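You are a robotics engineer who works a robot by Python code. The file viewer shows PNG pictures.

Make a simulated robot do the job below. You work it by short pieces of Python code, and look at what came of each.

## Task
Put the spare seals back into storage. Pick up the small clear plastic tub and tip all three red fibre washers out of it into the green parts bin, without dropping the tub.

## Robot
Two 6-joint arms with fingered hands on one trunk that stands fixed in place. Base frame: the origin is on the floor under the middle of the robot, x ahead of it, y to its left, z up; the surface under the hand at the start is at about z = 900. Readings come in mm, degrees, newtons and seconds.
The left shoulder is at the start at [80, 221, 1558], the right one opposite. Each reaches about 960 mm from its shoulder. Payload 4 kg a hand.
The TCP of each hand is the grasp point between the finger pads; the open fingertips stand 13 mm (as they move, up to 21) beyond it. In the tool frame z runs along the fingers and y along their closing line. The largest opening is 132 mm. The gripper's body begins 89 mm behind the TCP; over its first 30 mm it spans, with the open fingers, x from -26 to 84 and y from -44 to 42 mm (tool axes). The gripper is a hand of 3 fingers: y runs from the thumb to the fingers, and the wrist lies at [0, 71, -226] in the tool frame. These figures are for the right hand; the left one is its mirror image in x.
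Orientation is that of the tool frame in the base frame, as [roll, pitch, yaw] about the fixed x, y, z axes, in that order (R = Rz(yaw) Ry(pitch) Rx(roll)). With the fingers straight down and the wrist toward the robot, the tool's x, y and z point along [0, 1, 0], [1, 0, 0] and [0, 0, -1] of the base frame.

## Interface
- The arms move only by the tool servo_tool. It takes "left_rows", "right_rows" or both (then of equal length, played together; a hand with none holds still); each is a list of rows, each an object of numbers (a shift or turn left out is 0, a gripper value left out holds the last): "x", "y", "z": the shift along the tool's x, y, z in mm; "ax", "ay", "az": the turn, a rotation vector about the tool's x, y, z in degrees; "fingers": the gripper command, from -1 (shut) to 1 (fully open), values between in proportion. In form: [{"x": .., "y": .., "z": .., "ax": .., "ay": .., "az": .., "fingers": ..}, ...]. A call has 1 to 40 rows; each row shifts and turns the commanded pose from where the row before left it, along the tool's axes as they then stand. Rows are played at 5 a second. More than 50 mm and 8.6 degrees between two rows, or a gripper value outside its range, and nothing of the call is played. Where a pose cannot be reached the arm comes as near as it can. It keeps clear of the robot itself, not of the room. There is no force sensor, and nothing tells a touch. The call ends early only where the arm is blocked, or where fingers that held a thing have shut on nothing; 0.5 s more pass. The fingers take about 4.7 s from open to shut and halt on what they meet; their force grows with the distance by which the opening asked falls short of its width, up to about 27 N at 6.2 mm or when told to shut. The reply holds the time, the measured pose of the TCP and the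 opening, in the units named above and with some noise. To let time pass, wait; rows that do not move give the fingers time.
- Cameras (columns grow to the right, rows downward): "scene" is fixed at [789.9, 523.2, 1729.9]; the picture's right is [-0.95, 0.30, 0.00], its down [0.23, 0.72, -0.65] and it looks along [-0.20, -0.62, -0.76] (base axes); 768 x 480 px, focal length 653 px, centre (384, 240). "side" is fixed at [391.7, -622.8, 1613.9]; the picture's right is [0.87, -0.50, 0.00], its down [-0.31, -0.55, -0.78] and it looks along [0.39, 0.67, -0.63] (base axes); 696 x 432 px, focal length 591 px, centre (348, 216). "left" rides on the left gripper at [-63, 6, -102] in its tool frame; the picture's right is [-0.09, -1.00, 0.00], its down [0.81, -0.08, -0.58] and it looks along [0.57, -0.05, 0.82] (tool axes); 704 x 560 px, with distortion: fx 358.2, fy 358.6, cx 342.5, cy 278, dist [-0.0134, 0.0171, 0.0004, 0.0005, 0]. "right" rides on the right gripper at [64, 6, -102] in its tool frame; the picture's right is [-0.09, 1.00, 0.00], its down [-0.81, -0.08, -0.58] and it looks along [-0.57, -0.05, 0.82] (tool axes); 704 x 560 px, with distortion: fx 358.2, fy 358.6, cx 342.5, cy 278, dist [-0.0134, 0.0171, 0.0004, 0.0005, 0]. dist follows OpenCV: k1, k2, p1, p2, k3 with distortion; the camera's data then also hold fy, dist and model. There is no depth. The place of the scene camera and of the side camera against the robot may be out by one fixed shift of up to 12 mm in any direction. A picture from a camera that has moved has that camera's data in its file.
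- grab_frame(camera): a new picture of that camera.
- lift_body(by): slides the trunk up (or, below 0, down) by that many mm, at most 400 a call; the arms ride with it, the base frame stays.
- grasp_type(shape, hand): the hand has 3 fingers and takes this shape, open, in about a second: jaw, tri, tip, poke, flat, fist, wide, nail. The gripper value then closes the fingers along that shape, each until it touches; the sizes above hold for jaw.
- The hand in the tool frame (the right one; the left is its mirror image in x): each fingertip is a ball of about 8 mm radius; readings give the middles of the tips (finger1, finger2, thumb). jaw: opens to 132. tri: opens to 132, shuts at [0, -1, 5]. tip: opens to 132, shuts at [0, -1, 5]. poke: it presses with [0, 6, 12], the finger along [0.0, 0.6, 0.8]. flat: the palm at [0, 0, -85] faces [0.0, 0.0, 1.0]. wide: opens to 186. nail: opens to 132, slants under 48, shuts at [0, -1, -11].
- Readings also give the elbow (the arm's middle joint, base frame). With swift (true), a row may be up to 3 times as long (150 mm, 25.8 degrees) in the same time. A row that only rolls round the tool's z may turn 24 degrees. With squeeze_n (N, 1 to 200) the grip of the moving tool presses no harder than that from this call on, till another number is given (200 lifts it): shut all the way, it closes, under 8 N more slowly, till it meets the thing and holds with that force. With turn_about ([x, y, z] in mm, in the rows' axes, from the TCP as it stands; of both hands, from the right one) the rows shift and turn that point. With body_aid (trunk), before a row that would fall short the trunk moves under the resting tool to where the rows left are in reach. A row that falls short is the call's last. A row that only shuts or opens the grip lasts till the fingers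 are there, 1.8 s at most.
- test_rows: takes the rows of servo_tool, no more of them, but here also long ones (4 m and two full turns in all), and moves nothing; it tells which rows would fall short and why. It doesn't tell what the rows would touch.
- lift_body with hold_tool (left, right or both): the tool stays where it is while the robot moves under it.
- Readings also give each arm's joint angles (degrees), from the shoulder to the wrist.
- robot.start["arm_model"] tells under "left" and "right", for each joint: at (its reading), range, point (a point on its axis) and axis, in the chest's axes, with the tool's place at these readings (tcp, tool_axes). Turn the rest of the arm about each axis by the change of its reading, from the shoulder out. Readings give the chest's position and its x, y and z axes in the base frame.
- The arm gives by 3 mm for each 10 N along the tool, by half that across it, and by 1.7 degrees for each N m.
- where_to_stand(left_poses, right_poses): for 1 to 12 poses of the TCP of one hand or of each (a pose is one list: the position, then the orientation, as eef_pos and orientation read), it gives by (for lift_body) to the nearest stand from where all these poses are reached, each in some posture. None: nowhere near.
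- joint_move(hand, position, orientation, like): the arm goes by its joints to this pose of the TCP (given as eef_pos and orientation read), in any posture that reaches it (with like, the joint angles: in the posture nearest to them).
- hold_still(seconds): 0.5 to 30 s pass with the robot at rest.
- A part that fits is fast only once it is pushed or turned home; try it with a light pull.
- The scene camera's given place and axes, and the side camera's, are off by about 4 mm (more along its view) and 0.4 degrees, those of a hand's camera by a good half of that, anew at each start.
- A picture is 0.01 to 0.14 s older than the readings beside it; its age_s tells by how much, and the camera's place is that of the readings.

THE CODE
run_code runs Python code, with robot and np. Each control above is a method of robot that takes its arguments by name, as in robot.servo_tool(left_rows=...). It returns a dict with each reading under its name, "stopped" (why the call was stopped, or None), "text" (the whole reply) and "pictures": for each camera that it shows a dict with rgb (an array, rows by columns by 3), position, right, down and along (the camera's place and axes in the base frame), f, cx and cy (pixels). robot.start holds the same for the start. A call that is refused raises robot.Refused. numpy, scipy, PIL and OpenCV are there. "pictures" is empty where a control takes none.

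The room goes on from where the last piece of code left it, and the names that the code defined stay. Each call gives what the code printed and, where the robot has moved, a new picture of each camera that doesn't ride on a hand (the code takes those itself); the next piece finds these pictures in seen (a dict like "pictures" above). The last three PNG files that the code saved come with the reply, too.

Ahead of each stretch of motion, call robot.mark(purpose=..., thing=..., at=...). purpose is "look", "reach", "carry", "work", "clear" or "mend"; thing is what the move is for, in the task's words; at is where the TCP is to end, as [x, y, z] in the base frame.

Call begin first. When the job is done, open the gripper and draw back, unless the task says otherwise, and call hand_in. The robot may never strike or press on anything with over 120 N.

Request:
begin()

```text
The code runs in /workdir/runs/start0.
t: 0.0
left_eef_pos: [601.1, 221.2, 941.7]
left_orientation: [-179.9, 0.0, 90.0]
left_width: 131.9
left_shape: jaw
left_fingertips: [[-12.0, 73.3, 4.6], [12.0, 73.8, 5.5], [-0.1, -74.8, 3.3]]
left_joint angles: [0.0, 38.9, 0.0, 37.0, 0.0, -115.7, 0.0]
left_elbow: [346.4, 219.8, 1291.6]
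right_eef_pos: [600.5, -220.6, 943.3]
right_orientation: [-179.8, 0.0, 90.0]
right_width: 132.2
right_shape: jaw
right_fingertips: [[11.9, 73.7, 4.9], [-11.7, 74.1, 5.1], [0.4, -75.0, 3.9]]
right_joint angles: [0.0, 38.8, 0.0, 37.3, 0.0, -115.9, 0.0]
right_elbow: [340.8, -219.6, 1291.2]
trunk travel left (down, up): [-811.0, 29.0]
chest position: [5.5, 0.8, 1558.1]
chest axes: [[1.0, 0.0, -0.0036], [0.0, 1.0, 0.0], [0.0036, 0.0, 1.0]]
at 0 s; pictures: scene, side
```

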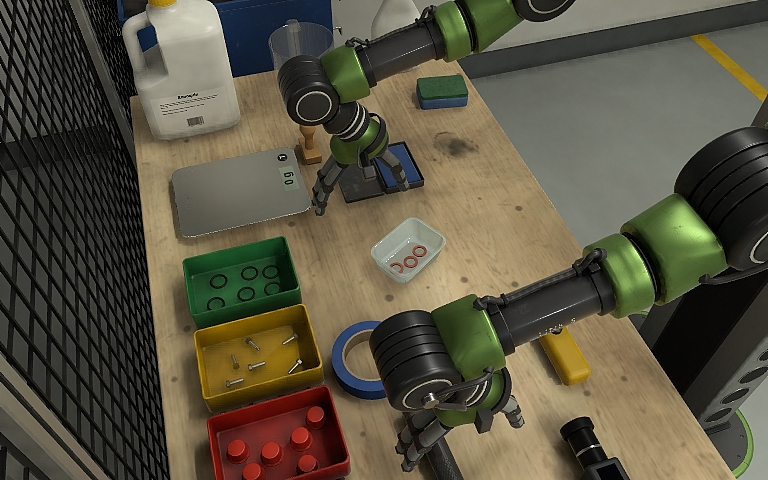

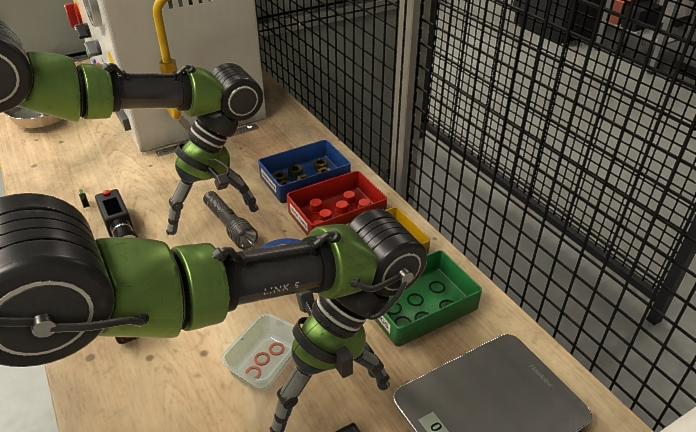

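```python
from PIL import Image
import json
print(robot.start.keys())
print(robot.start['arm_model'])
P={}
for c in ['scene','side','left','right']:
    r=robot.grab_frame(camera=c)
    p=r['pictures'][c];P[c]=p
    print(c,{k:v for k,v in p.items() if k!='rgb'})
def crop(p,box,s,name):
    im=Image.fromarray(p['rgb']).crop(box); im=im.resize((im.width*s,im.height*s),Image.LANCZOS); im.save(name)
Image.fromarray(P['right']['rgb']).save('r.png')
crop(P['scene'],(350,195,470,305),8,'a.png')
crop(P['side'],(200,295,320,405),8,'b.png')
```

```text
dict_keys(['stopped', 'text', 't', 'left_eef_pos', 'left_orientation', 'left_width', 'left_shape', 'left_fingertips', 'left_joint angles', 'left_elbow', 'right_eef_pos', 'right_orientation', 'right_width', 'right_shape', 'right_fingertips', 'right_joint angles', 'right_elbow', 'trunk travel left (down, up)', 'chest position', 'chest axes', 'pictures', 'arm_model'])
{'left': {'at': [0.0, 38.86, 0.0, 37.01, 0.0, -115.73, 0.0], 'range': [[-107.0, 107.0], [-66.0, 124.0], [0.0, 0.0], [2.0, 147.0], [-164.0, 164.0], [-115.0, 115.0], [-172.0, 172.0]], 'point': [[74.0, 220.9, 104.0], [74.4, 220.9, 0.4], [145.3, 220.9, -86.9], [340.2, 220.8, -266.9], [437.3, 220.8, -330.0], [663.0, 220.8, -386.0], [618.3, 220.9, -439.9]], 'axis': [[-0.0036, 0.0, 1.0], [0.0, -1.0, 0.0], [0.0, 0.0, 0.0], [0.0, -1.0, 0.0], [-0.9706, 0.0, 0.2407], [0.0, -1.0, 0.0], [0.6382, 0.0, 0.7698]], 'slides': [False, False, False, False, False, False, False], 'tcp': [593.6, 220.9, -612.0], 'tool_axes': [[0.0001, 1.0, 0.0], [1.0, -0.0001, 0.0059], [0.0059, 0.0, -1.0]]}, 'right': {'at': [0.0, 38.76, 0.0, 37.32, 0.0, -115.94, 0.0], 'range': [[-107.0, 107.0], [-66.0, 124.0], [0.0, 0.0], [2.0, 147.0], [-164.0, 164.0], [-115.0, 115.0], [-172.0, 172.0]], 'point': [[74.0, -220.8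, 104.0], [74.4, -220.8, 0.4], [145.2, -220.8, -87.1], [339.7, -220.8, -267.3], [437.0, -220.8, -330.1], [663.0, -220.8, -385.3], [618.3, -220.8, -439.2]], 'axis': [[0.0036, 0.0, -1.0], [0.0, -1.0, 0.0], [0.0, 0.0, 0.0], [0.0, -1.0, 0.0], [0.9715, 0.0, -0.2372], [0.0, -1.0, 0.0], [-0.6382, 0.0, -0.7698]], 'slides': [False, False, False, False, False, False, False], 'tcp': [593.6, -220.8, -611.3], 'tool_axes': [[0.0, 1.0, -0.0001], [1.0, 0.0, 0.0059], [0.0059, -0.0001, -1.0]]}}
scene {'position': array([ 789.9,  523.2, 1729.9]), 'right': array([-0.9539,  0.3   ,  0.    ]), 'down': array([ 0.2277,  0.7241, -0.651 ]), 'along': array([-0.1953, -0.621 , -0.7591]), 'f': 652.6, 'cx': 384.0, 'cy': 240.0, 'age_s': 0.079}
side {'position': array([ 391.7, -622.8, 1613.9]), 'right': array([ 0.8669, -0.4984,  0.    ]), 'down': array([-0.3134, -0.545 , -0.7777]), 'along': array([ 0.3876,  0.6742, -0.6287]), 'f': 591.1, 'cx': 348.0, 'cy': 216.0, 'age_s': 0.102}
left {'position': array([ 607.5,  157.2, 1044.6]), 'right': array([-0.9957, -0.0922,  0.0016]), 'down': array([-0.0746,  0.8154,  0.5739]), 'along': array([-0.0543,  0.5714, -0.8189]), 'f': 358.2, 'cx': 342.5, 'cy': 278.0, 'fy': 358.6, 'dist': array([-0.0134,  0.0171,  0.0004,  0.0005,  0.    ]), 'model': 'radial', 'age_s': 0.089}
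right {'position': array([ 608. , -157.8, 1044.6]), 'right': array([ 0.9956, -0.0935, -0.001 ]), 'down': array([-0.0759, -0.8144,  0.5753]), 'along': array([-0.0547, -0.5728, -0.8179]), 'f': 358.2, 'cx': 342.5, 'cy': 278.0, 'fy': 358.6, 'dist': array([-0.0134,  0.0171,  0.0004,  0.0005,  0.    ]), 'model': 'radial', 'age_s': 0.097}
at 0 s; pictures: r.png, a.png, b.png
```

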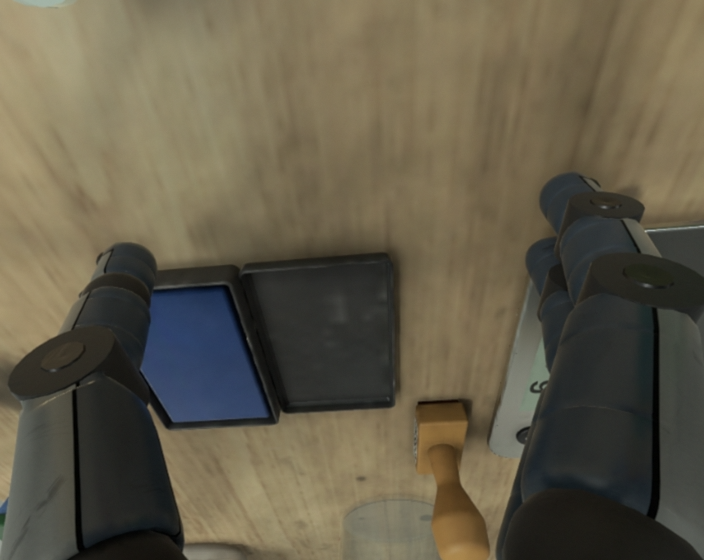

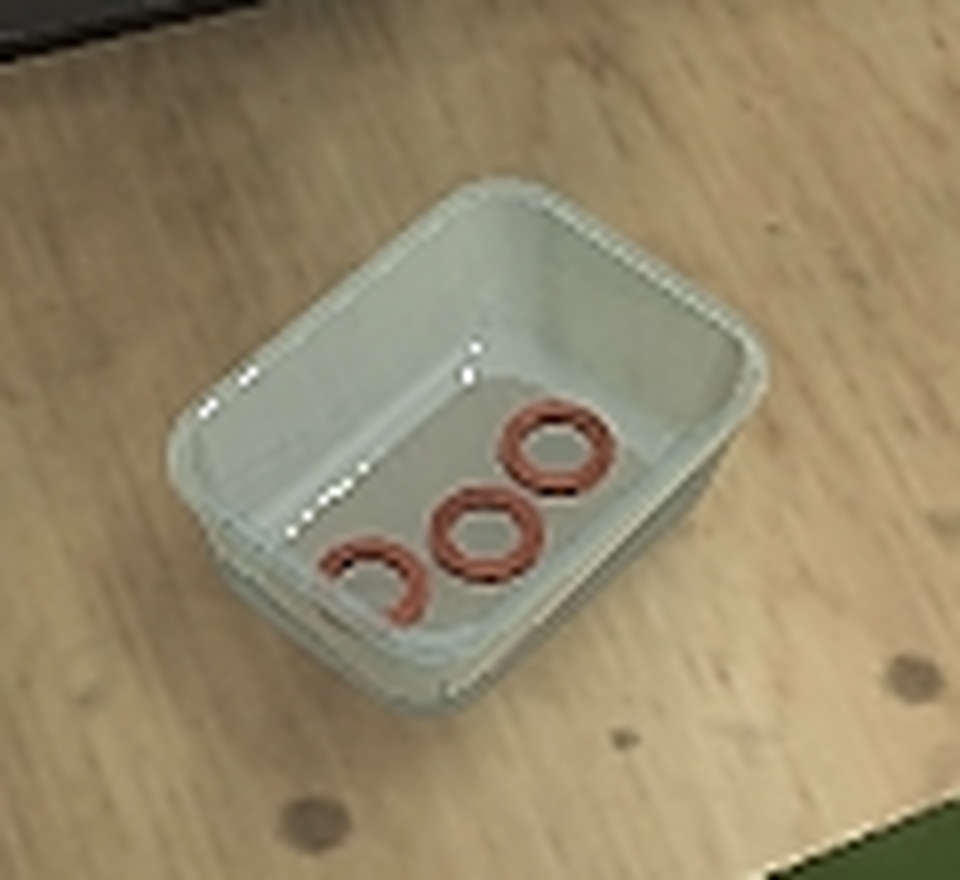

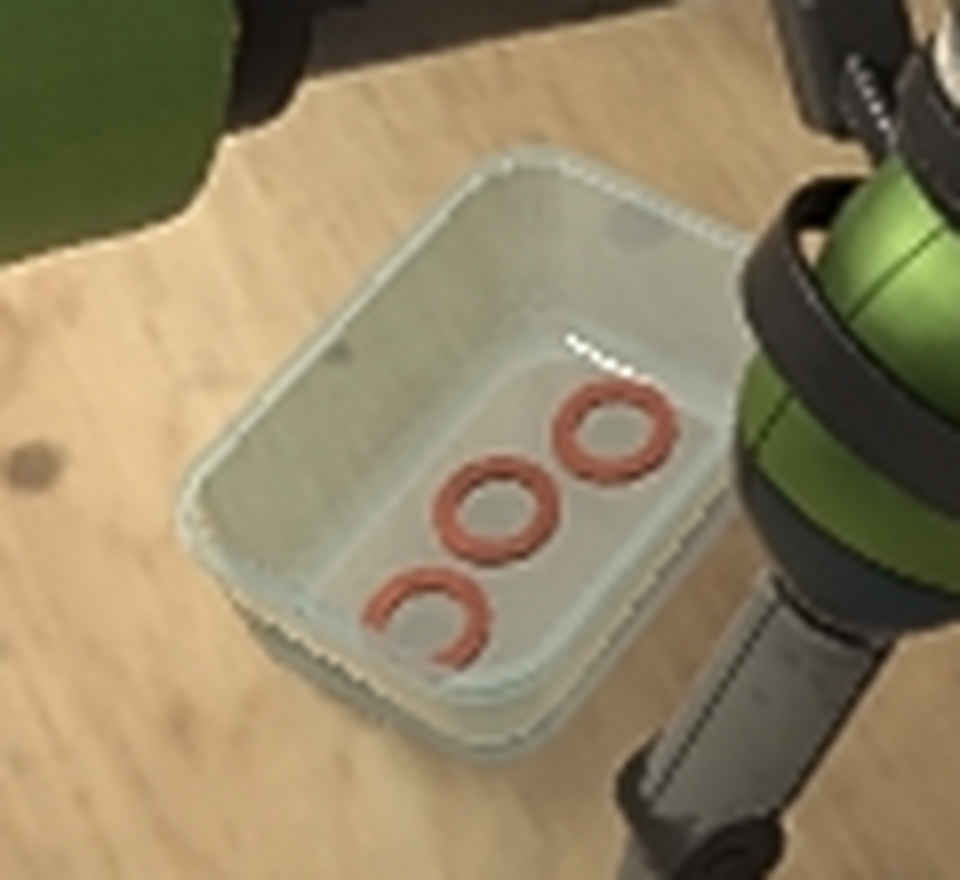

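```python
import cv2
def ray(p,u,v):
    if 'dist' in p:
        K=np.array([[p['f'],0,p['cx']],[0,p['fy'],p['cy']],[0,0,1.]])
        x,y=cv2.undistortPoints(np.array([[[u,v]]],float),K,np.array(p['dist']))[0,0]
    else:
        x=(u-p['cx'])/p['f'];y=(v-p['cy'])/p['f']
    d=p['along']+x*p['right']+y*p['down'];return np.array(p['position']),d/np.linalg.norm(d)
def onz(p,u,v,z):
    o,d=ray(p,u,v);return o+d*(z-o[2])/d[2]
def tri(*rs):
    A=np.zeros((3,3));b=np.zeros(3)
    for o,d in rs:
        M=np.eye(3)-np.outer(d,d);A+=M;b+=M@o
    x=np.linalg.solve(A,b)
    return x,[float(np.linalg.norm(np.cross(x-o,d))) for o,d in rs]
def proj(p,X):
    X=np.atleast_2d(X)-p['position'];z=X@p['along'];x=X@p['right']/z;y=X@p['down']/z
    if 'dist' in p:
        k1,k2,p1,p2,k3=p['dist'];r2=x*x+y*y;s=1+k1*r2+k2*r2*r2
        x,y=x*s+2*p1*x*y+p2*(r2+2*x*x),y*s+p1*(r2+2*y*y)+2*p2*x*y
    return np.c_[x*p['f']+p['cx'],y*p.get('fy',p['f'])+p['cy']]
np.set_printoptions(precision=1,suppress=True)
A=lambda X,Y: ray(P['scene'],350+X/8,195+Y/8)
B=lambda X,Y: ray(P['side'],200+X/8,295+Y/8)
for n,a,b in [('w1',(557,447),(427,622)),('w2',(486,535),(497,510)),('w3',(372,585),(616,431)),
  ('c -x-y?',(762,365),(182,510)),('c',(505,182),(490,700)),('c',(425,655),(530,150)),('knot',(914,677),(35,466)),('knot2',(315,823),(635,222)),('knot3',(625,740),(338,352))]:
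    print(n,*tri(A(*a),B(*b)))
crop(P['scene'],(170,220,330,350),6,'a.png')
crop(P['side'],(360,230,500,360),7,'b.png')
Image.fromarray(P['left']['rgb']).save('l.png')
```

```text
w1 [ 530.9 -108.4  909.5] [0.6126680271680472, 0.6126680271677605]
w2 [551.9 -91.5 908.7] [0.4614600793480528, 0.46146007934809596]
w3 [578.  -86.1 909. ] [0.6215871092860624, 0.6215871092860445]
c -x-y? [496.1 -90.1 943.3] [0.9295967312062123, 0.929596731206085]
c [ 527.7 -152.5  942.6] [0.27787288437069974, 0.2778728843707789]
c [582.4 -42.9 941.7] [0.9380965034646738, 0.9380965034645286]
knot [482.  -35.7 904. ] [1.143710051500014, 1.1437100515000544]
knot2 [604.6 -37.6 903.5] [0.16422650179164222, 0.1642265017917064]
knot3 [541.4 -38.5 903.6] [0.7063492055598026, 0.706349205559942]
at 0 s; pictures: a.png, b.png, l.png
```

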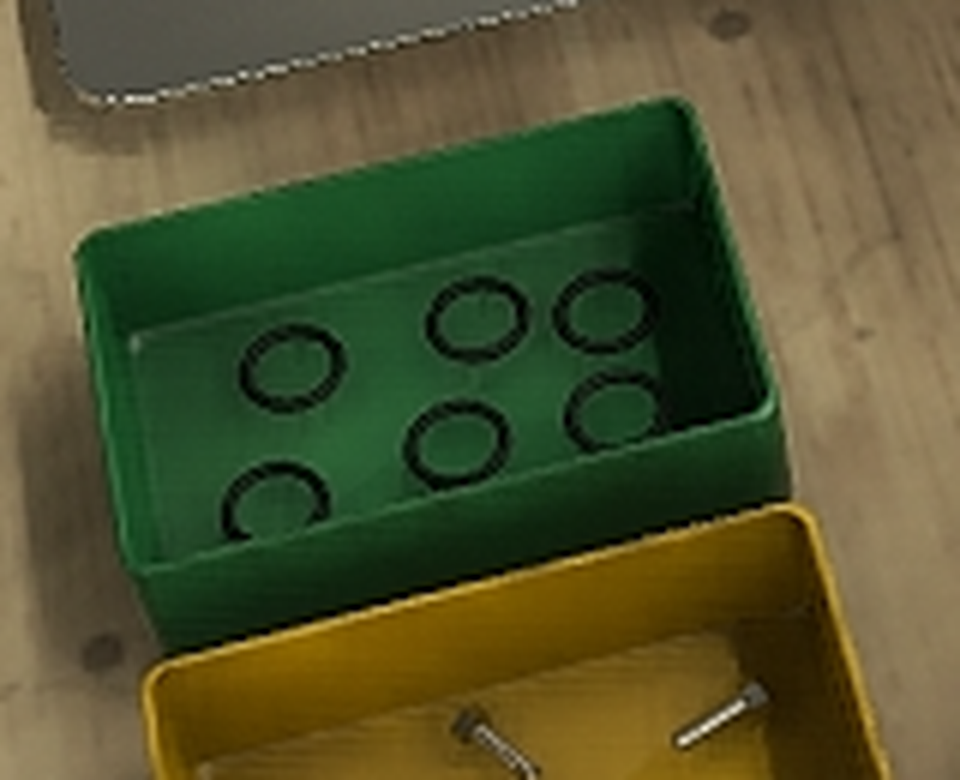

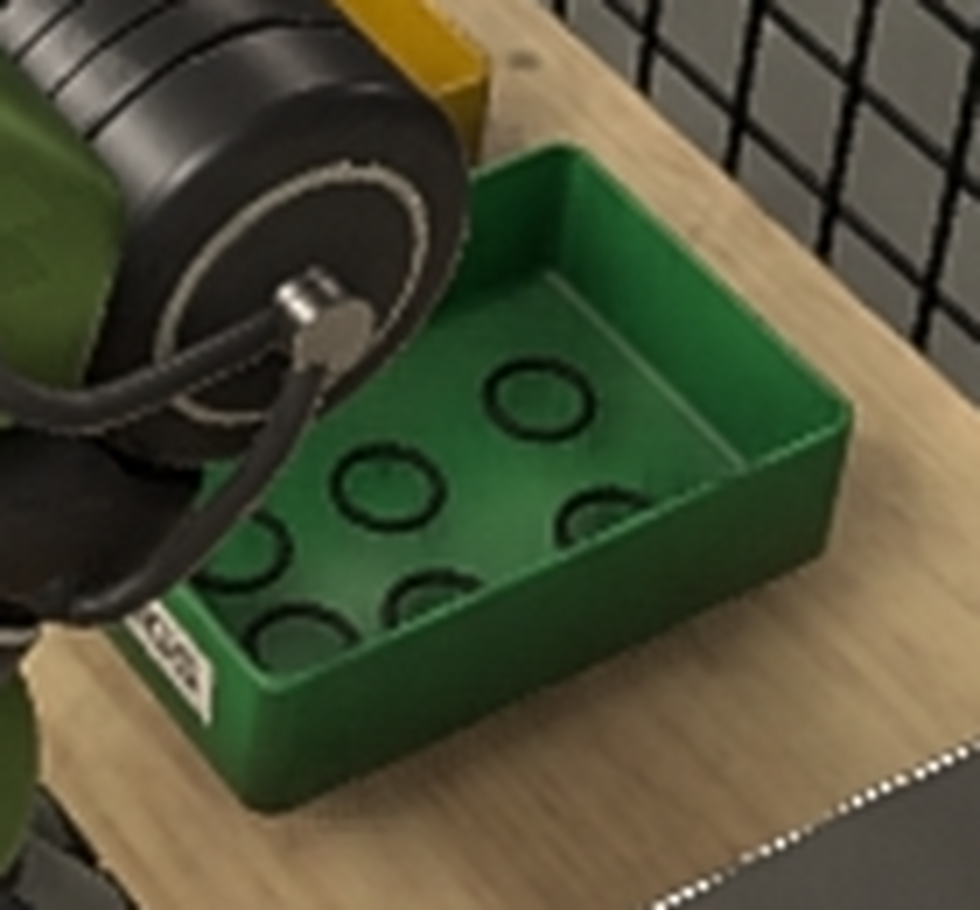

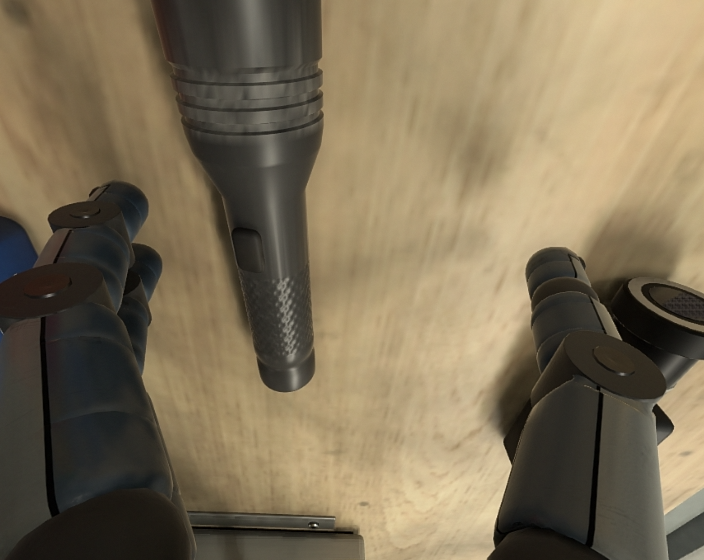

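```python
from scipy.spatial.transform import Rotation as Rot
from scipy.optimize import least_squares
from PIL import ImageDraw
A2=lambda X,Y: ray(P['scene'],170+X/6,220+Y/6)
B2=lambda X,Y: ray(P['side'],360+X/7,230+Y/7)
for n,a,b in [('-x-y',(685,100),(268,688)),('+x-y',(82,243),(850,412)),('+x+y',(137,570),(568,146)),('o',(458,445),(388,487)),('o',(276,508),(540,400))]:
    print(n,*tri(A2(*a),B2(*b)))
o,d=A2(772,408);print(o+d*(952-o[2])/d[2])
# outer rim points
ra=[(168,460),(190,412),(300,316),(420,212),(470,182),(505,176),(545,187),(640,257),(735,320),(766,360),(760,400),(650,500),(520,617),(465,660),(420,665),(300,590),(190,505)]
rb=[(177,510),(195,465),(320,335),(470,175),(525,146),(570,153),(700,210),(190,545),(300,615),(450,700),(490,708),(550,680),(700,510)]
def sd(q,X):
    cx,cy,th,a,b,r=q
    c,s=np.cos(th),np.sin(th)
    u=(X[:,0]-cx)*c+(X[:,1]-cy)*s;v=-(X[:,0]-cx)*s+(X[:,1]-cy)*c
    qx=abs(u)-a+r;qy=abs(v)-b+r
    return np.hypot(np.maximum(qx,0),np.maximum(qy,0))+np.minimum(np.maximum(qx,qy),0)-r
def res(q):
    z=q[6];X=[]
    for o,d in [A(*a) for a in ra]+[B(*b) for b in rb]: X.append(o+d*(z-o[2])/d[2])
    return sd(q[:6],np.array(X))
s=least_squares(res,[554,-96,0.5,50,38,10,942]);print(s.x,np.degrees(s.x[2]),s.fun.std())
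def Rm(o): return Rot.from_euler('xyz',o,degrees=True).as_matrix()
st=robot.start
tips=[]
for h in ['left','right']:
    for t in st[h+'_fingertips']: tips.append(np.array(st[h+'_eef_pos'])+Rm(st[h+'_orientation'])@np.array(t))
tips=np.array(tips);print(tips)
def overlay(p,box,s,pts,name,rad=8):
    im=Image.fromarray(p['rgb']).crop(box); im=im.resize((im.width*s,im.height*s),Image.LANCZOS)
    d=ImageDraw.Draw(im)
    for X,(u,v) in zip(pts,proj(p,pts)):
        r=max(1,rad*p['f']/((X-p['position'])@p['along'])*s)
        x=(u-box[0])*s;y=(v-box[1])*s;d.ellipse([x-r,y-r,x+r,y+r],outline=(255,0,255))
    im.save(name)
overlay(P['scene'],(290,130,440,240),7,tips,'a.png')
overlay(P['scene'],(385,380,545,480),7,tips,'b.png')
overlay(P['side'],(150,170,410,432),4,tips,'c.png')
```

```text
-x-y [ 737.  -170.   948.2] [0.7349663824173462, 0.7349663824170344]
+x-y [ 893.7 -168.4  948. ] [1.2693918639497332, 1.269391863949801]
+x+y [893.1 -64.7 945.9] [0.5159099114182002, 0.515909911418105]
o [ 814.5 -107.   908.6] [0.5341124407010495, 0.5341124407010459]
o [ 862.  -101.6  908.1] [0.6019509932279431, 0.6019509932279793]
[738.  -61.9 952. ]
[555.2 -97.5   0.5  54.6  40.7  15.7 941.8] 30.262022719865552 1.178471338943598
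[[ 674.4  209.2  937. ]
 [ 674.9  233.2  936.1]
 [ 526.3  221.1  938.5]
 [ 674.2 -208.7  938.1]
 [ 674.6 -232.3  937.9]
 [ 525.5 -220.2  939.7]]
at 0 s; pictures: a.png, b.png, c.png
```

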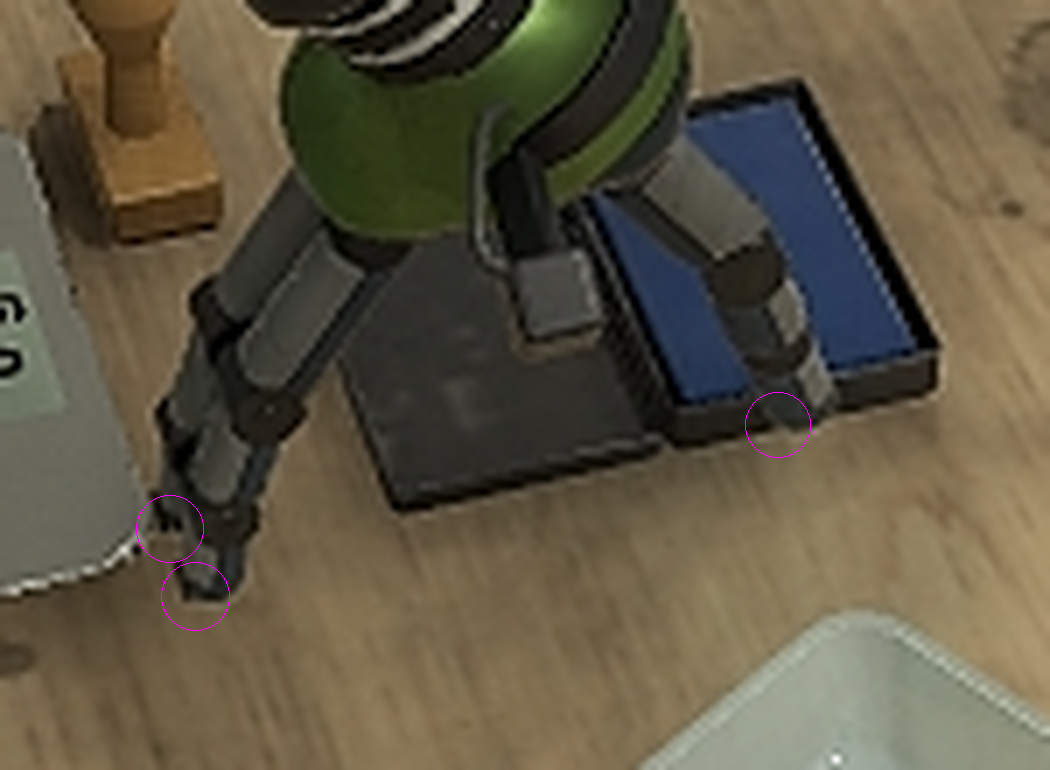

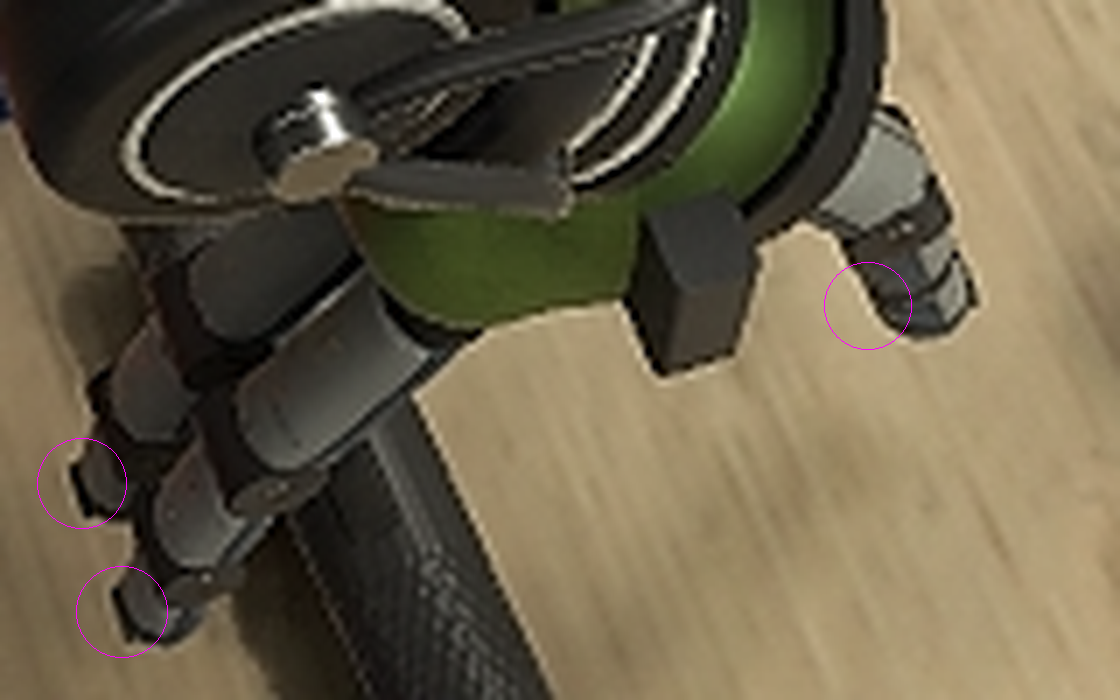

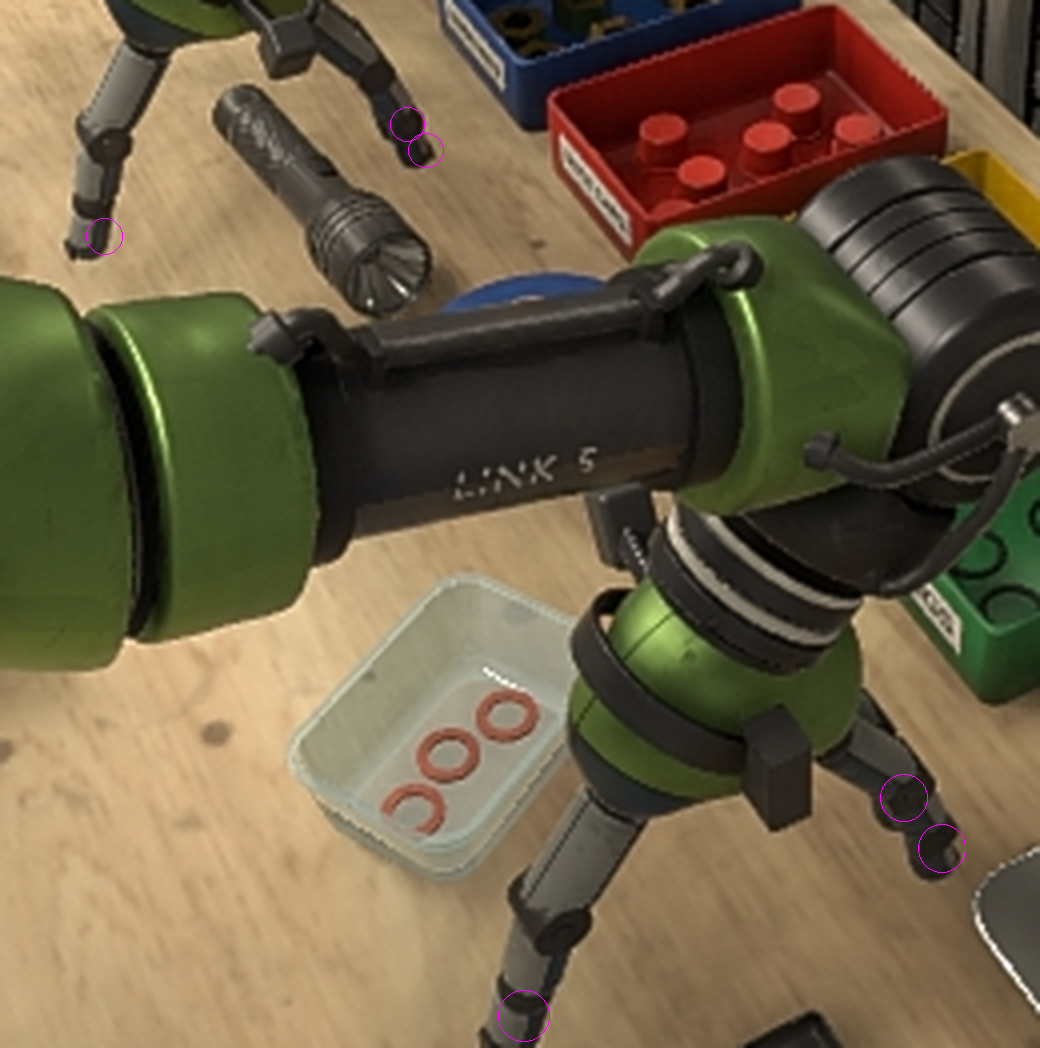

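```python
obs=[('scene',3,(290+212/7,130+568/7)),('scene',5,(290+800/7,130+395/7)),('scene',2,(385+928/7,380+295/7)),('scene',1,(385+160/7,380+600/7)),('scene',0,(385+118/7,380+476/7)),
('side',2,(150+87/4,170+241/4)),('side',0,(150+416/4,170+151/4)),('side',4,(150+933/4,170+856/4)),('side',3,(150+896/4,170+806/4))]
f=lambda d: np.concatenate([proj(P[c],tips[i]-d)[0]-uv for c,i,uv in obs])
s2=least_squares(f,[0,0,0]);print('add to camera estimates',s2.x,s2.fun)
off=s2.x
am=st['arm_model']['right']
chest=np.array(st['chest position']);CA=np.array(st['chest axes']).T
def fk(q,full=False):
    R=np.eye(3);t=np.zeros(3);pts=[]
    for i in range(7):
        p=np.array(am['point'][i]);ax=np.array(am['axis'][i]);pts.append(R@p+t)
        if np.linalg.norm(ax)<.5: continue
        Ri=Rot.from_rotvec(ax/np.linalg.norm(ax)*np.radians(q[i]-am['at'][i])).as_matrix()
        t=t+R@(p-Ri@p);R=R@Ri
    pos=chest+CA@(R@np.array(am['tcp'])+t);Rt=CA@R@np.array(am['tool_axes']).T
    return (pos,Rt,[chest+CA@p for p in pts]) if full else (pos,Rt)
idx=[0,1,3,4,5,6]
lo=np.array([am['range'][i][0] for i in idx])-1.5;hi=np.array([am['range'][i][1] for i in idx])+1.5
def ik(p,R,q0):
    def r(x):
        q=np.zeros(7);q[idx]=x;pp,RR=fk(q)
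        return np.r_[pp-p,200*Rot.from_matrix(RR@R.T).as_rotvec()]
    s=least_squares(r,np.clip(np.array(q0)[idx],lo+.01,hi-.01),bounds=(lo,hi),max_nfev=60)
    q=np.zeros(7);q[idx]=s.x;return q,np.linalg.norm(s.fun)
q0=np.array(st['right_joint angles']);print(fk(q0))
Rz=lambda d: Rot.from_euler('z',d,degrees=True).as_matrix()
def Rgrip(L):
    s,c=np.sin(np.radians(L)),np.cos(np.radians(L))
    z=np.array([s,0,-c]);y=np.array([0,-1.,0]);return np.c_[np.cross(y,z),y,z]
tubc=np.array([555.2,-97.5,903.5])+off
print(tubc)
from scipy.spatial.transform import Slerp
p0=np.array(st['right_eef_pos']);R0=Rm(st['right_orientation'])
for L in [45,55,60]:
    Rg=Rz(30.3)@Rgrip(L);pg=tubc+[0,0,26];pp=pg-75*Rg[:,2]+[0,0,15]
    q=q0;sl=Slerp([0,1],Rot.from_matrix([R0,Rg]))
    print('L',L)
    for t in np.linspace(0,1,7):
        q,e=ik(p0+(pp-p0)*t,sl(t).as_matrix(),q);print(q,round(e,1))
    q,e=ik(pg,Rg,q);print('grasp',q,e)
```

```text
add to camera estimates [ 6.7  0.6 -2.5] [ 1.3  1.9  0.5  2.2 -3.8 -1.2 -0.4 -1.1 -0.2 -1.7  0.6 -0.9 -0.8  0.1
 -1.6 -0.6 -1.9 -0.8]
(array([ 597.4, -220. ,  944.9]), array([[-0.,  1.,  0.],
       [ 1.,  0., -0.],
       [-0.,  0., -1.]]))
[561.9 -96.9 901. ]
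L 45
[   0.1   40.8    0.    33.3   -0.  -114.3   -0.1] 0.0
[   2.2   32.4    0.    48.7   11.3 -116.5    6.7] 10.8
[   4.2   22.3    0.    66.1   22.9 -116.5   15.2] 10.9
[   6.1   15.6    0.    76.9   33.4 -115.6   22.9] 0.0
[   7.5    8.2    0.    85.8   42.4 -109.2   29. ] 0.0
[   8.2    0.8    0.    93.    50.2 -100.3   33.2] 0.0
[  7.7  -6.7   0.   98.5  57.2 -89.2  35.4] 0.0
grasp [  2.8   1.9   0.   77.8  58.3 -78.6  27.8] 2.8057287856411227e-13
L 55
[   0.1   40.8    0.    33.3   -0.  -114.3   -0.1] 0.0
[   2.8   30.9    0.    51.1   12.  -116.5    5.4] 9.7
[   5.6   20.9    0.    67.7   24.3 -116.5   12.3] 5.9
[   8.2   13.4    0.    77.9   35.4 -113.5   17.9] 0.0
[  10.3    5.5    0.    85.7   45.4 -106.2   21.4] 0.0
[ 11.6  -2.3   0.   91.3  54.6 -96.7  22.4] 0.0
[ 11.5  -9.7   0.   94.7  64.2 -85.6  20.8] 0.0
grasp [  5.    0.3   0.   74.4  66.5 -75.4  14. ] 1.4320722351671988e-13
L 60
[   0.1   40.8    0.    33.3   -0.  -114.3   -0.1] 0.0
[   3.2   30.2    0.    52.2   12.4 -116.5    4.7] 8.8
[   6.3   20.4    0.    68.2   24.9 -116.5   10.7] 3.2
[   9.3   12.4    0.    78.    36.4 -112.3   15.2] 0.0
[  11.7    4.5    0.    85.1   46.9 -104.7   17.2] 0.0
[ 13.3  -3.3   0.   89.6  57.  -95.3  16.6] 0.0
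[ 13.3 -10.5   0.   91.6  68.  -84.5  13. ] 0.0
grasp [  6.    0.    0.   71.7  70.9 -74.5   6.6] 3.349405280451802e-13
at 0 s; pictures: none, as the robot has not moved
```

```python
# bracket on the hand's other side, from the mirror symmetry
def totool(r,h):
    R=Rm(st[h+'_orientation']);o=R.T@(r[0]+off-np.array(st[h+'_eef_pos']));d=R.T@r[1]
    if h=='left': o=o*[-1,1,1];d=d*[-1,1,1]
    return o,d
print('bracket',tri(totool(ray(P['scene'],385+695/7,380+285/7),'left'),totool(ray(P['side'],150+778/4,170+768/4),'right')))
print('camera',tri(totool(ray(P['scene'],290+555/7,130+290/7),'right'),totool(ray(P['side'],150+287/4,170+45/4),'left')))
print('tape',onz(P['scene'],372,352,925)+off,onz(P['scene'],332,357,925)+off,onz(P['scene'],368,321,925)+off)
print('scale',[onz(P['scene'],*u,918)+off for u in [(180,236),(311,207),(296,146)]])
print('yellow',[onz(P['scene'],*u,947)+off for u in [(194,332),(305,304),(322,364)]])
L=55
sm=lambda t: (lambda t: t*t*(3-2*t))(np.clip(t,0,1))
def tilt(T,phi):
    ax=np.array([-np.sin(np.radians(phi)),np.cos(np.radians(phi)),0]);return Rot.from_rotvec(ax*np.radians(T)).as_matrix()
hand=[('body',(0,0,-125),50),('cam',(70,6,-110),26),('brk',(-58,-15,-120),26),('wrist',(0,71,-226),80),
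 ('th0',(0,-46,6),10),('th1',(0,-50,-15),12),('th2',(0,-52,-45),14),('f0',(12,46,6),10),('f1',(-12,46,6),10),('f2',(14,52,-45),14),('f3',(-14,52,-45),14)]
wr=np.array([0,71,-226.])
def pourpose(T,phi,head,lip,Rtg,ptg,lipt=np.array([50,36,39.])):
    Rt=tilt(T,phi);w=Rt@(ptg+Rtg@wr-lipt)
    Rt=Rz(head-np.degrees(np.arctan2(-w[1],-w[0])))@Rt
    o=lip-Rt@lipt
    return o+Rt@ptg,Rt@Rtg,o,Rt
Rtg=Rgrip(L);ptg=np.array([0,0,26.])
q=np.array([5,0,0,74,66,-75,14.])
for T,phi,head,lip in [(0,75,30,(830,-120,1005)),(15,72,28,(830,-120,995)),(30,68,26,(830,-120,985)),(45,63,24,(830,-120,978)),(60,57,22,(830,-120,970)),(75,50,20,(830,-120,962)),(90,43,18,(830,-120,955)),(105,39,16,(830,-120,950)),(120,38,14,(830,-120,950)),(135,38,12,(830,-120,950))]:
    p,R,o,Rt=pourpose(T,phi,head,np.array(lip,float),Rtg,ptg);q,e=ik(p,R,q)
    n=Rt[:,2]
    print(T,'tcp',p,'q',q,round(e,1),'open head',round(np.degrees(np.arctan2(n[1],n[0]))),'wrist',p+R@wr)
    if T>=90: print('    ',[(nm,(p+R@np.array(c)-[0,0,r]).round().tolist()) for nm,c,r in hand if (p+R@np.array(c))[2]-r<985])
```

```text
bracket (array([ -40.3,   -0.5, -123.9]), [1.4142605018750756, 1.4142605018750105])
camera (array([  68.4,    6.2, -117. ]), [2.8259833852342484, 2.8259833852342156])
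tape [668.4  59.6 922.5] [724.5  50.4 922.5] [658.9   7.8 922.5]
scale [array([ 905.7, -249.5,  915.5]), array([ 684.6, -248.9,  915.5]), array([ 675.2, -410.6,  915.5])]
yellow [array([901.9, -34. , 944.5]), array([741.9, -34. , 944.5]), array([742.1,  69.8, 944.5])]
0 tcp [ 783.7 -160.7  992. ] q [  3.1  27.2   0.   48.6  67.8 -52.   26.2] 0.0 open head 0 wrist [ 606.3 -249.2 1121.6]
15 tcp [ 786.8 -165.8  995.3] q [  1.1  28.3   0.   52.2  48.2 -55.1  33.8] 0.0 open head 82 wrist [ 622.1 -230.5 1152.8]
30 tcp [ 793.4 -169.   999.8] q [ -1.   32.    0.   50.8  32.2 -61.1  35.1] 0.0 open head 86 wrist [ 644.8 -210.3 1179.6]
45 tcp [ 804.7 -169.5 1007.5] q [ -2.9  37.8   0.   44.7  18.8 -67.5  29. ] 0.0 open head 93 wrist [ 673.  -189.9 1203.4]
60 tcp [ 821.7 -165.  1013.2] q [ -4.4  46.2   0.   31.6   6.3 -68.9  13.4] 0.0 open head 109 wrist [ 701.  -172.1 1216.9]
75 tcp [ 839.2 -150.5 1016.3] q [ -5.2  56.    0.   12.1  -7.1 -57.9 -11. ] 1.6 open head 135 wrist [ 714.4 -162.1 1217.3]
90 tcp [ 840.1 -131.3 1016.1] q [ -5.2  46.3   0.   28.3 -15.1 -52.1 -37.1] 0.0 open head 163 wrist [ 694.4 -164.1 1199.9]
     [('th0', [834.0, -161.0, 971.0]), ('th1', [819.0, -172.0, 979.0])]
105 tcp [ 826.4 -123.2 1012.8] q [ -4.8  34.8   0.   42.7 -19.  -38.9 -46.9] 0.0 open head 176 wrist [ 648.5 -172.1 1161.4]
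     [('th0', [836.0, -157.0, 972.0]), ('th1', [820.0, -170.0, 977.0])]
120 tcp [ 810.4 -122.1 1009.8] q [ -4.7  27.8   0.   45.5 -34.4 -20.9 -33.4] 0.0 open head 179 wrist [ 602.5 -176.7 1109.2]
     [('cam', [684.0, -146.0, 961.0]), ('th0', [829.0, -156.0, 974.0]), ('th1', [813.0, -169.0, 975.0]), ('th2', [789.0, -185.0, 980.0])]
135 tcp [ 795.6 -121.8 1002.7] q [  -5.2   28.6    0.    31.7 -128.9  -16.6   63. ] 0.0 open head 179 wrist [ 568.8 -175.5 1045.1]
     [('body', [687.0, -183.0, 959.0]), ('cam', [680.0, -146.0, 922.0]), ('wrist', [569.0, -176.0, 965.0]), ('th0', [820.0, -155.0, 972.0]), ('th1', [804.0, -169.0, 970.0]), ('th2', [778.0, -185.0, 968.0])]
at 0 s; pictures: none, as the robot has not moved
```

```python
hand[2]=('brk',(-42,0,-124),24)
Ts=[0,15,30,45,60,75,90,105,115,125,135]
for nm,phis,heads,lipx in [('A',[85,82,78,72,66,58,49,43,41,40,40],[32,32,32,33,35,38,40,42,44,45,45],810),
                           ('B',[80,78,74,70,64,56,48,42,39,37,36],[32,28,23,17,11,4,-3,-10,-15,-19,-22],815)]:
    q=np.array([5,0,0,74,66,-75,14.]);print(nm)
    for T,phi,head,lz in zip(Ts,phis,heads,[1005,995,985,977,968,960,953,950,950,950,950]):
        p,R,o,Rt=pourpose(T,phi,head,np.array([lipx,-130 if nm=='B' else -110,lz],float),Rtg,ptg);q,e=ik(p,R,q)
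        n=Rt[:,2]
        print(T,'tcp',p,'q',q,round(e,1),'open head',round(np.degrees(np.arctan2(n[1],n[0]))),'wrist',p+R@wr)
        if T>=105: print('    ',[(nm,(p+R@np.array(c)-[0,0,r]).round().tolist()) for nm,c,r in hand if (p+R@np.array(c))[2]-r<970])
```

```text
A
0 tcp [ 765.1 -152.2  992. ] q [  3.   23.7   0.   54.2  66.5 -54.5  27.8] 0.0 open head 0 wrist [ 590.9 -246.9 1121.6]
15 tcp [ 770.9 -159.3  993.5] q [  1.9  25.3   0.   55.6  50.9 -57.9  27.4] 0.0 open head 97 wrist [ 605.3 -237.9 1143.5]
30 tcp [ 779.3 -163.7  996.5] q [  0.7  27.9   0.   54.6  37.1 -62.2  22.8] 0.0 open head 102 wrist [ 622.8 -227.  1162.8]
45 tcp [ 791.8 -164.4 1002.9] q [ -0.4  32.2   0.   50.9  24.4 -67.3  13. ] 0.0 open head 111 wrist [ 646.6 -216.1 1182.8]
60 tcp [ 807.5 -158.9 1007.6] q [ -1.1  37.4   0.   43.8  13.3 -68.   -5. ] 0.0 open head 126 wrist [ 669.7 -208.3 1193.8]
75 tcp [ 821.8 -143.9 1011.7] q [ -1.5  43.2   0.   33.9   3.9 -61.6 -31.1] 0.0 open head 150 wrist [ 688.9 -204.6 1198.2]
90 tcp [ 822.3 -124.7 1013. ] q [ -0.8  44.7   0.   29.3   2.  -47.8 -62.6] 0.0 open head 177 wrist [ 688.6 -211.8 1188. ]
105 tcp [ 809.2 -118.4 1012.4] q [  1.9  40.7   0.   31.2  18.5 -33.1 -97. ] 0.0 open head -163 wrist [ 665.6 -240.  1156.4]
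     [('th0', [830.0, -144.0, 970.0])]
115 tcp [ 799.5 -121.  1011.1] q [   4.5   41.7    0.    23.4   49.7  -24.4 -133.7] 0.0 open head -155 wrist [ 649.7 -264.8 1125.2]
     []
125 tcp [ 790.7 -125.8 1007.8] q [   6.3   42.2    0.    16.3   87.3  -24.  -173.5] 8.0 open head -151 wrist [ 634.5 -285.5 1087. ]
     [('cam', [696.0, -209.0, 947.0])]
135 tcp [ 782.6 -131.1 1002.6] q [   7.2   34.3    0.    28.5   90.   -25.7 -173.5] 29.0 open head -150 wrist [ 620.8 -299.2 1043.5]
     [('body', [724.0, -241.0, 957.0]), ('cam', [697.0, -212.0, 921.0]), ('wrist', [621.0, -299.0, 964.0]), ('th1', [814.0, -166.0, 968.0]), ('th2', [802.0, -193.0, 967.0])]
B
0 tcp [ 770.1 -172.2  992. ] q [  5.2  25.1   0.   52.   67.1 -56.1  25.9] 0.0 open head 0 wrist [ 595.9 -266.9 1121.6]
15 tcp [ 772.3 -176.2  994.2] q [  2.4  24.8   0.   56.9  48.9 -56.2  32.1] 0.0 open head 88 wrist [ 604.  -242.2 1147.4]
30 tcp [ 776.1 -177.8  997.9] q [ -0.7  26.4   0.   58.3  31.8 -59.4  35.9] 0.0 open head 89 wrist [ 617.2 -214.  1169.8]
45 tcp [ 782.9 -177.  1003.8] q [ -3.6  29.3   0.   56.6  17.1 -64.2  34.6] 0.0 open head 93 wrist [ 633.4 -185.5 1187.4]
60 tcp [ 794.1 -173.4 1008.5] q [ -5.8  33.7   0.   51.1   4.5 -68.7  26.2] 0.0 open head 101 wrist [ 653.6 -161.4 1198.9]
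75 tcp [ 808.1 -164.1 1012.5] q [ -7.7  38.1   0.   44.1  -8.2 -69.9  11.2] 0.0 open head 116 wrist [ 669.2 -140.2 1202.9]
90 tcp [ 815.1 -148.4 1013.2] q [ -9.6  37.1   0.   43.6 -21.7 -64.6  -4.5] 0.0 open head 136 wrist [ 659.5 -121.9 1189.8]
105 tcp [ 808.5 -133.7 1012.5] q [-12.7  32.    0.   46.9 -38.  -56.9  -4.6] 0.0 open head 146 wrist [ 625.1  -96.5 1157.8]
     []
115 tcp [ 801.1 -125.4 1011.2] q [-15.7  30.4   0.   44.4 -53.1 -53.7   6.9] 0.0 open head 148 wrist [ 601.4  -72.8 1127.3]
     []
125 tcp [ 793.4 -118.  1007.9] q [-18.7  32.2   0.   34.2 -71.2 -53.3  25.7] 0.0 open head 148 wrist [ 581.8  -49.7 1089.7]
     [('cam', [675.0, -74.0, 948.0])]
135 tcp [ 786.1 -111.4 1002.8] q [-20.8  40.1   0.   12.1 -90.3 -56.5  49.7] 8.5 open head 147 wrist [ 567.9  -30.2 1046.5]
     [('body', [662.0, -102.0, 961.0]), ('cam', [675.0, -68.0, 923.0]), ('wrist', [568.0, -30.0, 967.0]), ('th2', [736.0, -155.0, 970.0])]
at 0 s; pictures: none, as the robot has not moved
```

```python
def mkrows(p,R,poses,fing=None):
    rows=[]
    for i,(p1,R1) in enumerate(poses):
        d=R.T@(p1-p);a=np.degrees(Rot.from_matrix(R.T@R1).as_rotvec())
        r=dict(x=float(d[0]),y=float(d[1]),z=float(d[2]),ax=float(a[0]),ay=float(a[1]),az=float(a[2]))
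        if fing is not None and fing[i] is not None: r['fingers']=float(fing[i])
        rows.append(r);p,R=p1,R1
    return rows
def stats(rows): print(len(rows),'rows; max step',max(np.linalg.norm([r['x'],r['y'],r['z']]) for r in rows),max(np.linalg.norm([r['ax'],r['ay'],r['az']]) for r in rows))
Rg=Rz(30.3)@Rgrip(55);pg=tubc+[0,0,26];pp=pg-70*Rg[:,2]+[0,0,15]
sl=Slerp([0,1],Rot.from_matrix([R0,Rg]))
N=16;poses=[];q=q0
opent=np.array([[12,74,5],[-12,74,5],[0,-75,4.]])
for i in range(1,N+1):
    s=sm(i/N)
    p=p0+(pp-p0)*[s**2.0,s,1-(1-s)**1.5]
    R=sl(s).as_matrix();poses.append((p,R));q,e=ik(p,R,q)
    print(p,q,round(e,1),(p+opent@R.T).round().tolist())
rows=mkrows(p0,R0,poses,[1-0.3*sm(i/N) for i in range(1,N+1)]);stats(rows)
print(robot.test_rows(right_rows=rows)['text'])
```

```text
[ 600.5 -219.5  944. ] [   0.2   40.1    0.    34.7    0.7 -114.7    0.2] 0.0 [[675.0, -208.0, 939.0], [674.0, -232.0, 939.0], [526.0, -219.0, 940.0]]
[ 600.3 -216.5  945.8] [   0.8   38.4    0.    38.3    3.  -115.6    1.1] 0.0 [[675.0, -207.0, 943.0], [674.0, -231.0, 942.0], [525.0, -213.0, 940.0]]
[ 599.7 -211.9  948.5] [   1.6   36.2    0.    42.8    6.5 -116.5    2.7] 0.6 [[675.0, -206.0, 947.0], [673.0, -230.0, 945.0], [525.0, -205.0, 942.0]]
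[ 598.3 -205.8  952. ] [   2.6   33.7    0.    47.5   11.1 -116.5    4.9] 3.4 [[673.0, -205.0, 954.0], [670.0, -228.0, 950.0], [525.0, -194.0, 943.0]]
[ 595.8 -198.6  956. ] [   3.8   29.9    0.    54.1   16.7 -116.5    7.9] 4.2 [[671.0, -203.0, 960.0], [666.0, -226.0, 955.0], [524.0, -181.0, 945.0]]
[ 591.7 -190.6  960.2] [   5.1   25.8    0.    61.2   22.8 -116.5   11.3] 1.5 [[666.0, -202.0, 967.0], [659.0, -224.0, 960.0], [522.0, -166.0, 948.0]]
[ 585.9 -182.   964.4] [   6.4   21.7    0.    67.4   29.2 -115.2   14.7] 0.0 [[658.0, -200.0, 973.0], [650.0, -221.0, 964.0], [519.0, -151.0, 951.0]]
[ 578.5 -173.2  968.4] [   7.7   17.3    0.    73.2   35.4 -112.5   17.8] 0.0 [[648.0, -198.0, 979.0], [639.0, -218.0, 968.0], [515.0, -135.0, 955.0]]
[ 569.5 -164.4  972. ] [   8.9   12.6    0.    78.4   41.2 -108.9   20.3] 0.0 [[636.0, -197.0, 984.0], [626.0, -214.0, 971.0], [511.0, -119.0, 959.0]]
[ 559.3 -155.8  975.2] [   9.8    8.     0.    82.9   46.4 -104.7   22. ] 0.0 [[623.0, -195.0, 987.0], [611.0, -210.0, 972.0], [505.0, -105.0, 964.0]]
[ 548.5 -147.8  977.8] [  10.5    3.5    0.    86.7   51.1 -100.1   22.8] 0.0 [[608.0, -192.0, 989.0], [596.0, -206.0, 973.0], [499.0, -92.0, 968.0]]
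[ 537.8 -140.6  979.7] [ 11.   -0.6   0.   89.5  55.3 -95.5  22.8] 0.0 [[593.0, -190.0, 990.0], [581.0, -201.0, 973.0], [493.0, -81.0, 972.0]]
[ 527.9 -134.6  981. ] [ 11.2  -4.1   0.   91.5  58.8 -91.4  22.3] 0.0 [[580.0, -188.0, 990.0], [568.0, -197.0, 972.0], [487.0, -72.0, 975.0]]
[ 519.8 -129.9  981.8] [ 11.2  -6.8   0.   92.8  61.7 -88.   21.6] 0.0 [[569.0, -186.0, 990.0], [557.0, -194.0, 971.0], [482.0, -65.0, 978.0]]
[ 514.3 -126.9  982.1] [ 11.1  -8.6   0.   93.5  63.6 -85.7  20.9] 0.0 [[562.0, -185.0, 989.0], [550.0, -192.0, 970.0], [479.0, -61.0, 979.0]]
[ 512.4 -125.8  982.1] [ 11.   -9.2   0.   93.7  64.2 -84.9  20.6] 0.0 [[559.0, -184.0, 989.0], [547.0, -191.0, 969.0], [477.0, -59.0, 980.0]]
16 rows; max step 13.694272513652539 7.412831606406068
right hand would fall short: row 2, 3, 4, 5, 6, 7, 8, 9, 10, 11, 12, 13, 14, 15 (row 2: joint 5 at its end (1 is at the shoulder); short by 4.0 mm and 2.0 degrees; another posture of the arm reaches the last pose; with body_aid the robot looks for a place from which the rows are in reach)
right fingertips at the last pose, as now bent (base frame): [[557.0, -184.0, 990.0], [545.0, -191.0, 970.0], [475.0, -60.0, 980.0]]
at 0 s; pictures: scene, side
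```

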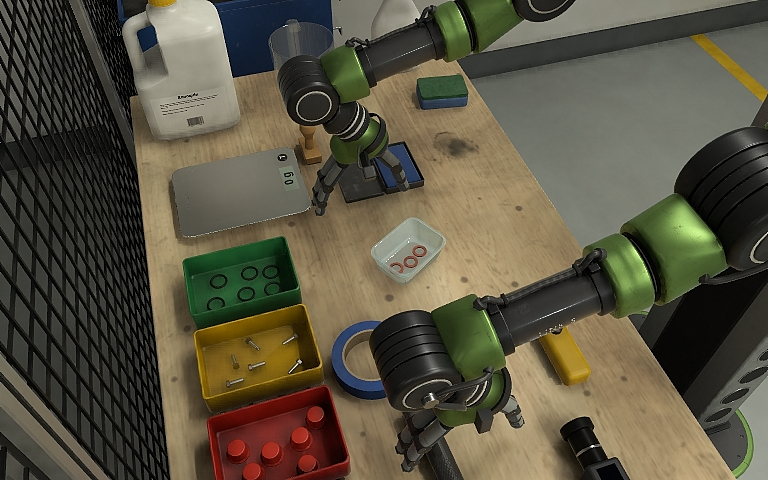

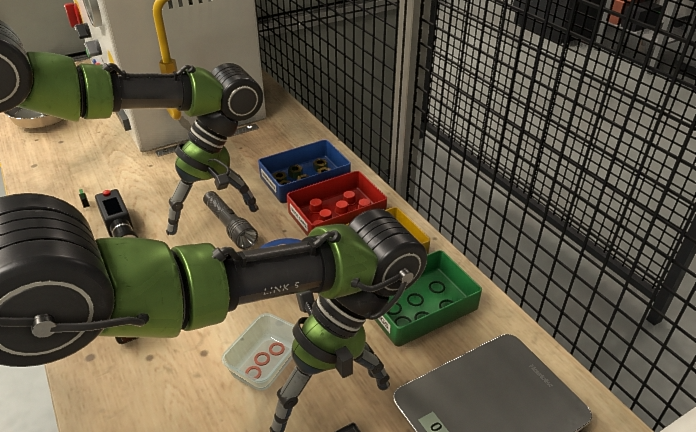

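```python
qpre,_=ik(pp,Rg,q)
pf,Rf=fk(q0);dp=p0-pf;dR=Rot.from_matrix(R0@Rf.T).as_rotvec()
N=16;poses=[]
for i in range(1,N+1):
    s=sm(i/N)
    p=p0+(pp-p0)*[s**1.6,s**1.25,1-(1-s)**2]+[0,0,18*4*s*(1-s)]
    qq=q0+(qpre-q0)*s
    def r(x):
        qq[[0,1,3]]=x;return fk(qq)[0]+dp*(1-s)-p
    x=least_squares(r,qq[[0,1,3]].copy()).x;qq[[0,1,3]]=x
    R=Rot.from_rotvec(dR*(1-s)).as_matrix()@fk(qq)[1];R=Rot.from_matrix(R).as_matrix()
    if i==N: R=Rg
    poses.append((p,R))
    print(p,qq,(p+opent@R.T).round().tolist())
rows=mkrows(p0,R0,poses,[1-0.3*sm(i/N) for i in range(1,N+1)]);stats(rows)
print(robot.test_rows(right_rows=rows)['text'])
```

```text
[ 600.4 -220.3  945. ] [   0.3   40.9    0.    33.3    0.7 -115.6    0.2] [[674.0, -209.0, 938.0], [674.0, -233.0, 938.0], [525.0, -219.0, 943.0]]
[ 599.9 -218.7  949.5] [   0.9   44.9    0.    25.9    2.8 -114.6    0.9] [[674.0, -210.0, 940.0], [673.0, -234.0, 939.0], [525.0, -216.0, 951.0]]
[ 598.6 -215.8  956.2] [   1.9   49.2    0.    17.9    5.9 -113.     1.9] [[672.0, -210.0, 944.0], [670.0, -234.0, 942.0], [524.0, -209.0, 961.0]]
[ 596.  -211.3  964. ] [   3.    16.8    0.    77.4   10.  -111.1    3.2] [[667.0, -210.0, 989.0], [665.0, -233.0, 985.0], [529.0, -200.0, 932.0]]
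[ 592.  -205.3  972. ] [   4.3   13.3    0.    82.7   14.9 -108.7    4.8] [[661.0, -209.0, 1002.0], [658.0, -233.0, 996.0], [528.0, -188.0, 937.0]]
[ 586.5 -198.1  979.5] [   5.7   10.     0.    87.    20.3 -106.1    6.5] [[653.0, -209.0, 1013.0], [649.0, -231.0, 1005.0], [526.0, -174.0, 942.0]]
[ 579.6 -189.8  985.8] [   7.     6.9    0.    90.3   26.1 -103.3    8.4] [[644.0, -207.0, 1021.0], [639.0, -229.0, 1011.0], [522.0, -159.0, 948.0]]
[ 571.4 -180.7  990.4] [   8.2    3.9    0.    92.7   32.1 -100.4   10.3] [[633.0, -206.0, 1026.0], [627.0, -226.0, 1013.0], [518.0, -143.0, 954.0]]
[ 562.3 -171.3  993.1] [  9.2   1.2   0.   94.2  38.1 -97.5  12.2] [[621.0, -204.0, 1026.0], [615.0, -222.0, 1012.0], [512.0, -126.0, 960.0]]
[ 552.5 -161.7  993.8] [ 10.1  -1.3   0.   95.   43.9 -94.7  14.1] [[609.0, -201.0, 1024.0], [601.0, -217.0, 1007.0], [505.0, -111.0, 966.0]]
[ 542.7 -152.4  992.9] [ 10.6  -3.6   0.   95.3  49.3 -92.1  15.8] [[597.0, -198.0, 1018.0], [588.0, -212.0, 1000.0], [498.0, -96.0, 971.0]]
[ 533.3 -144.   990.7] [ 11.   -5.5   0.   95.1  54.2 -89.8  17.4] [[585.0, -194.0, 1011.0], [576.0, -206.0, 992.0], [492.0, -84.0, 974.0]]
[ 525.  -136.6  987.8] [ 11.1  -7.1   0.   94.7  58.3 -87.8  18.7] [[575.0, -191.0, 1003.0], [565.0, -200.0, 984.0], [486.0, -73.0, 977.0]]
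[ 518.3 -130.9  985. ] [ 11.1  -8.2   0.   94.2  61.5 -86.2  19.7] [[567.0, -187.0, 996.0], [555.0, -196.0, 976.0], [481.0, -66.0, 979.0]]
[ 513.9 -127.1  982.9] [ 11.1  -8.9   0.   93.8  63.5 -85.3  20.4] [[561.0, -185.0, 991.0], [549.0, -192.0, 971.0], [478.0, -61.0, 980.0]]
[ 512.4 -125.8  982.1] [ 11.   -9.2   0.   93.7  64.2 -84.9  20.6] [[559.0, -184.0, 989.0], [547.0, -191.0, 969.0], [477.0, -59.0, 980.0]]
16 rows; max step 13.663780578538093 29.36263464517615
right hand would fall short: row 4, 5, 6, 7, 8, 9, 10, 11, 12, 13, 14, 15, 16 (row 4: joint 3 at its end (1 is at the shoulder); short by 9.0 mm and 29.0 degrees; another posture of the arm reaches the last pose; with body_aid the robot looks for a place from which the rows are in reach)
right fingertips at the last pose, as now bent (base frame): [[557.0, -184.0, 990.0], [545.0, -191.0, 970.0], [475.0, -60.0, 980.0]]
at 0 s; pictures: scene, side
```

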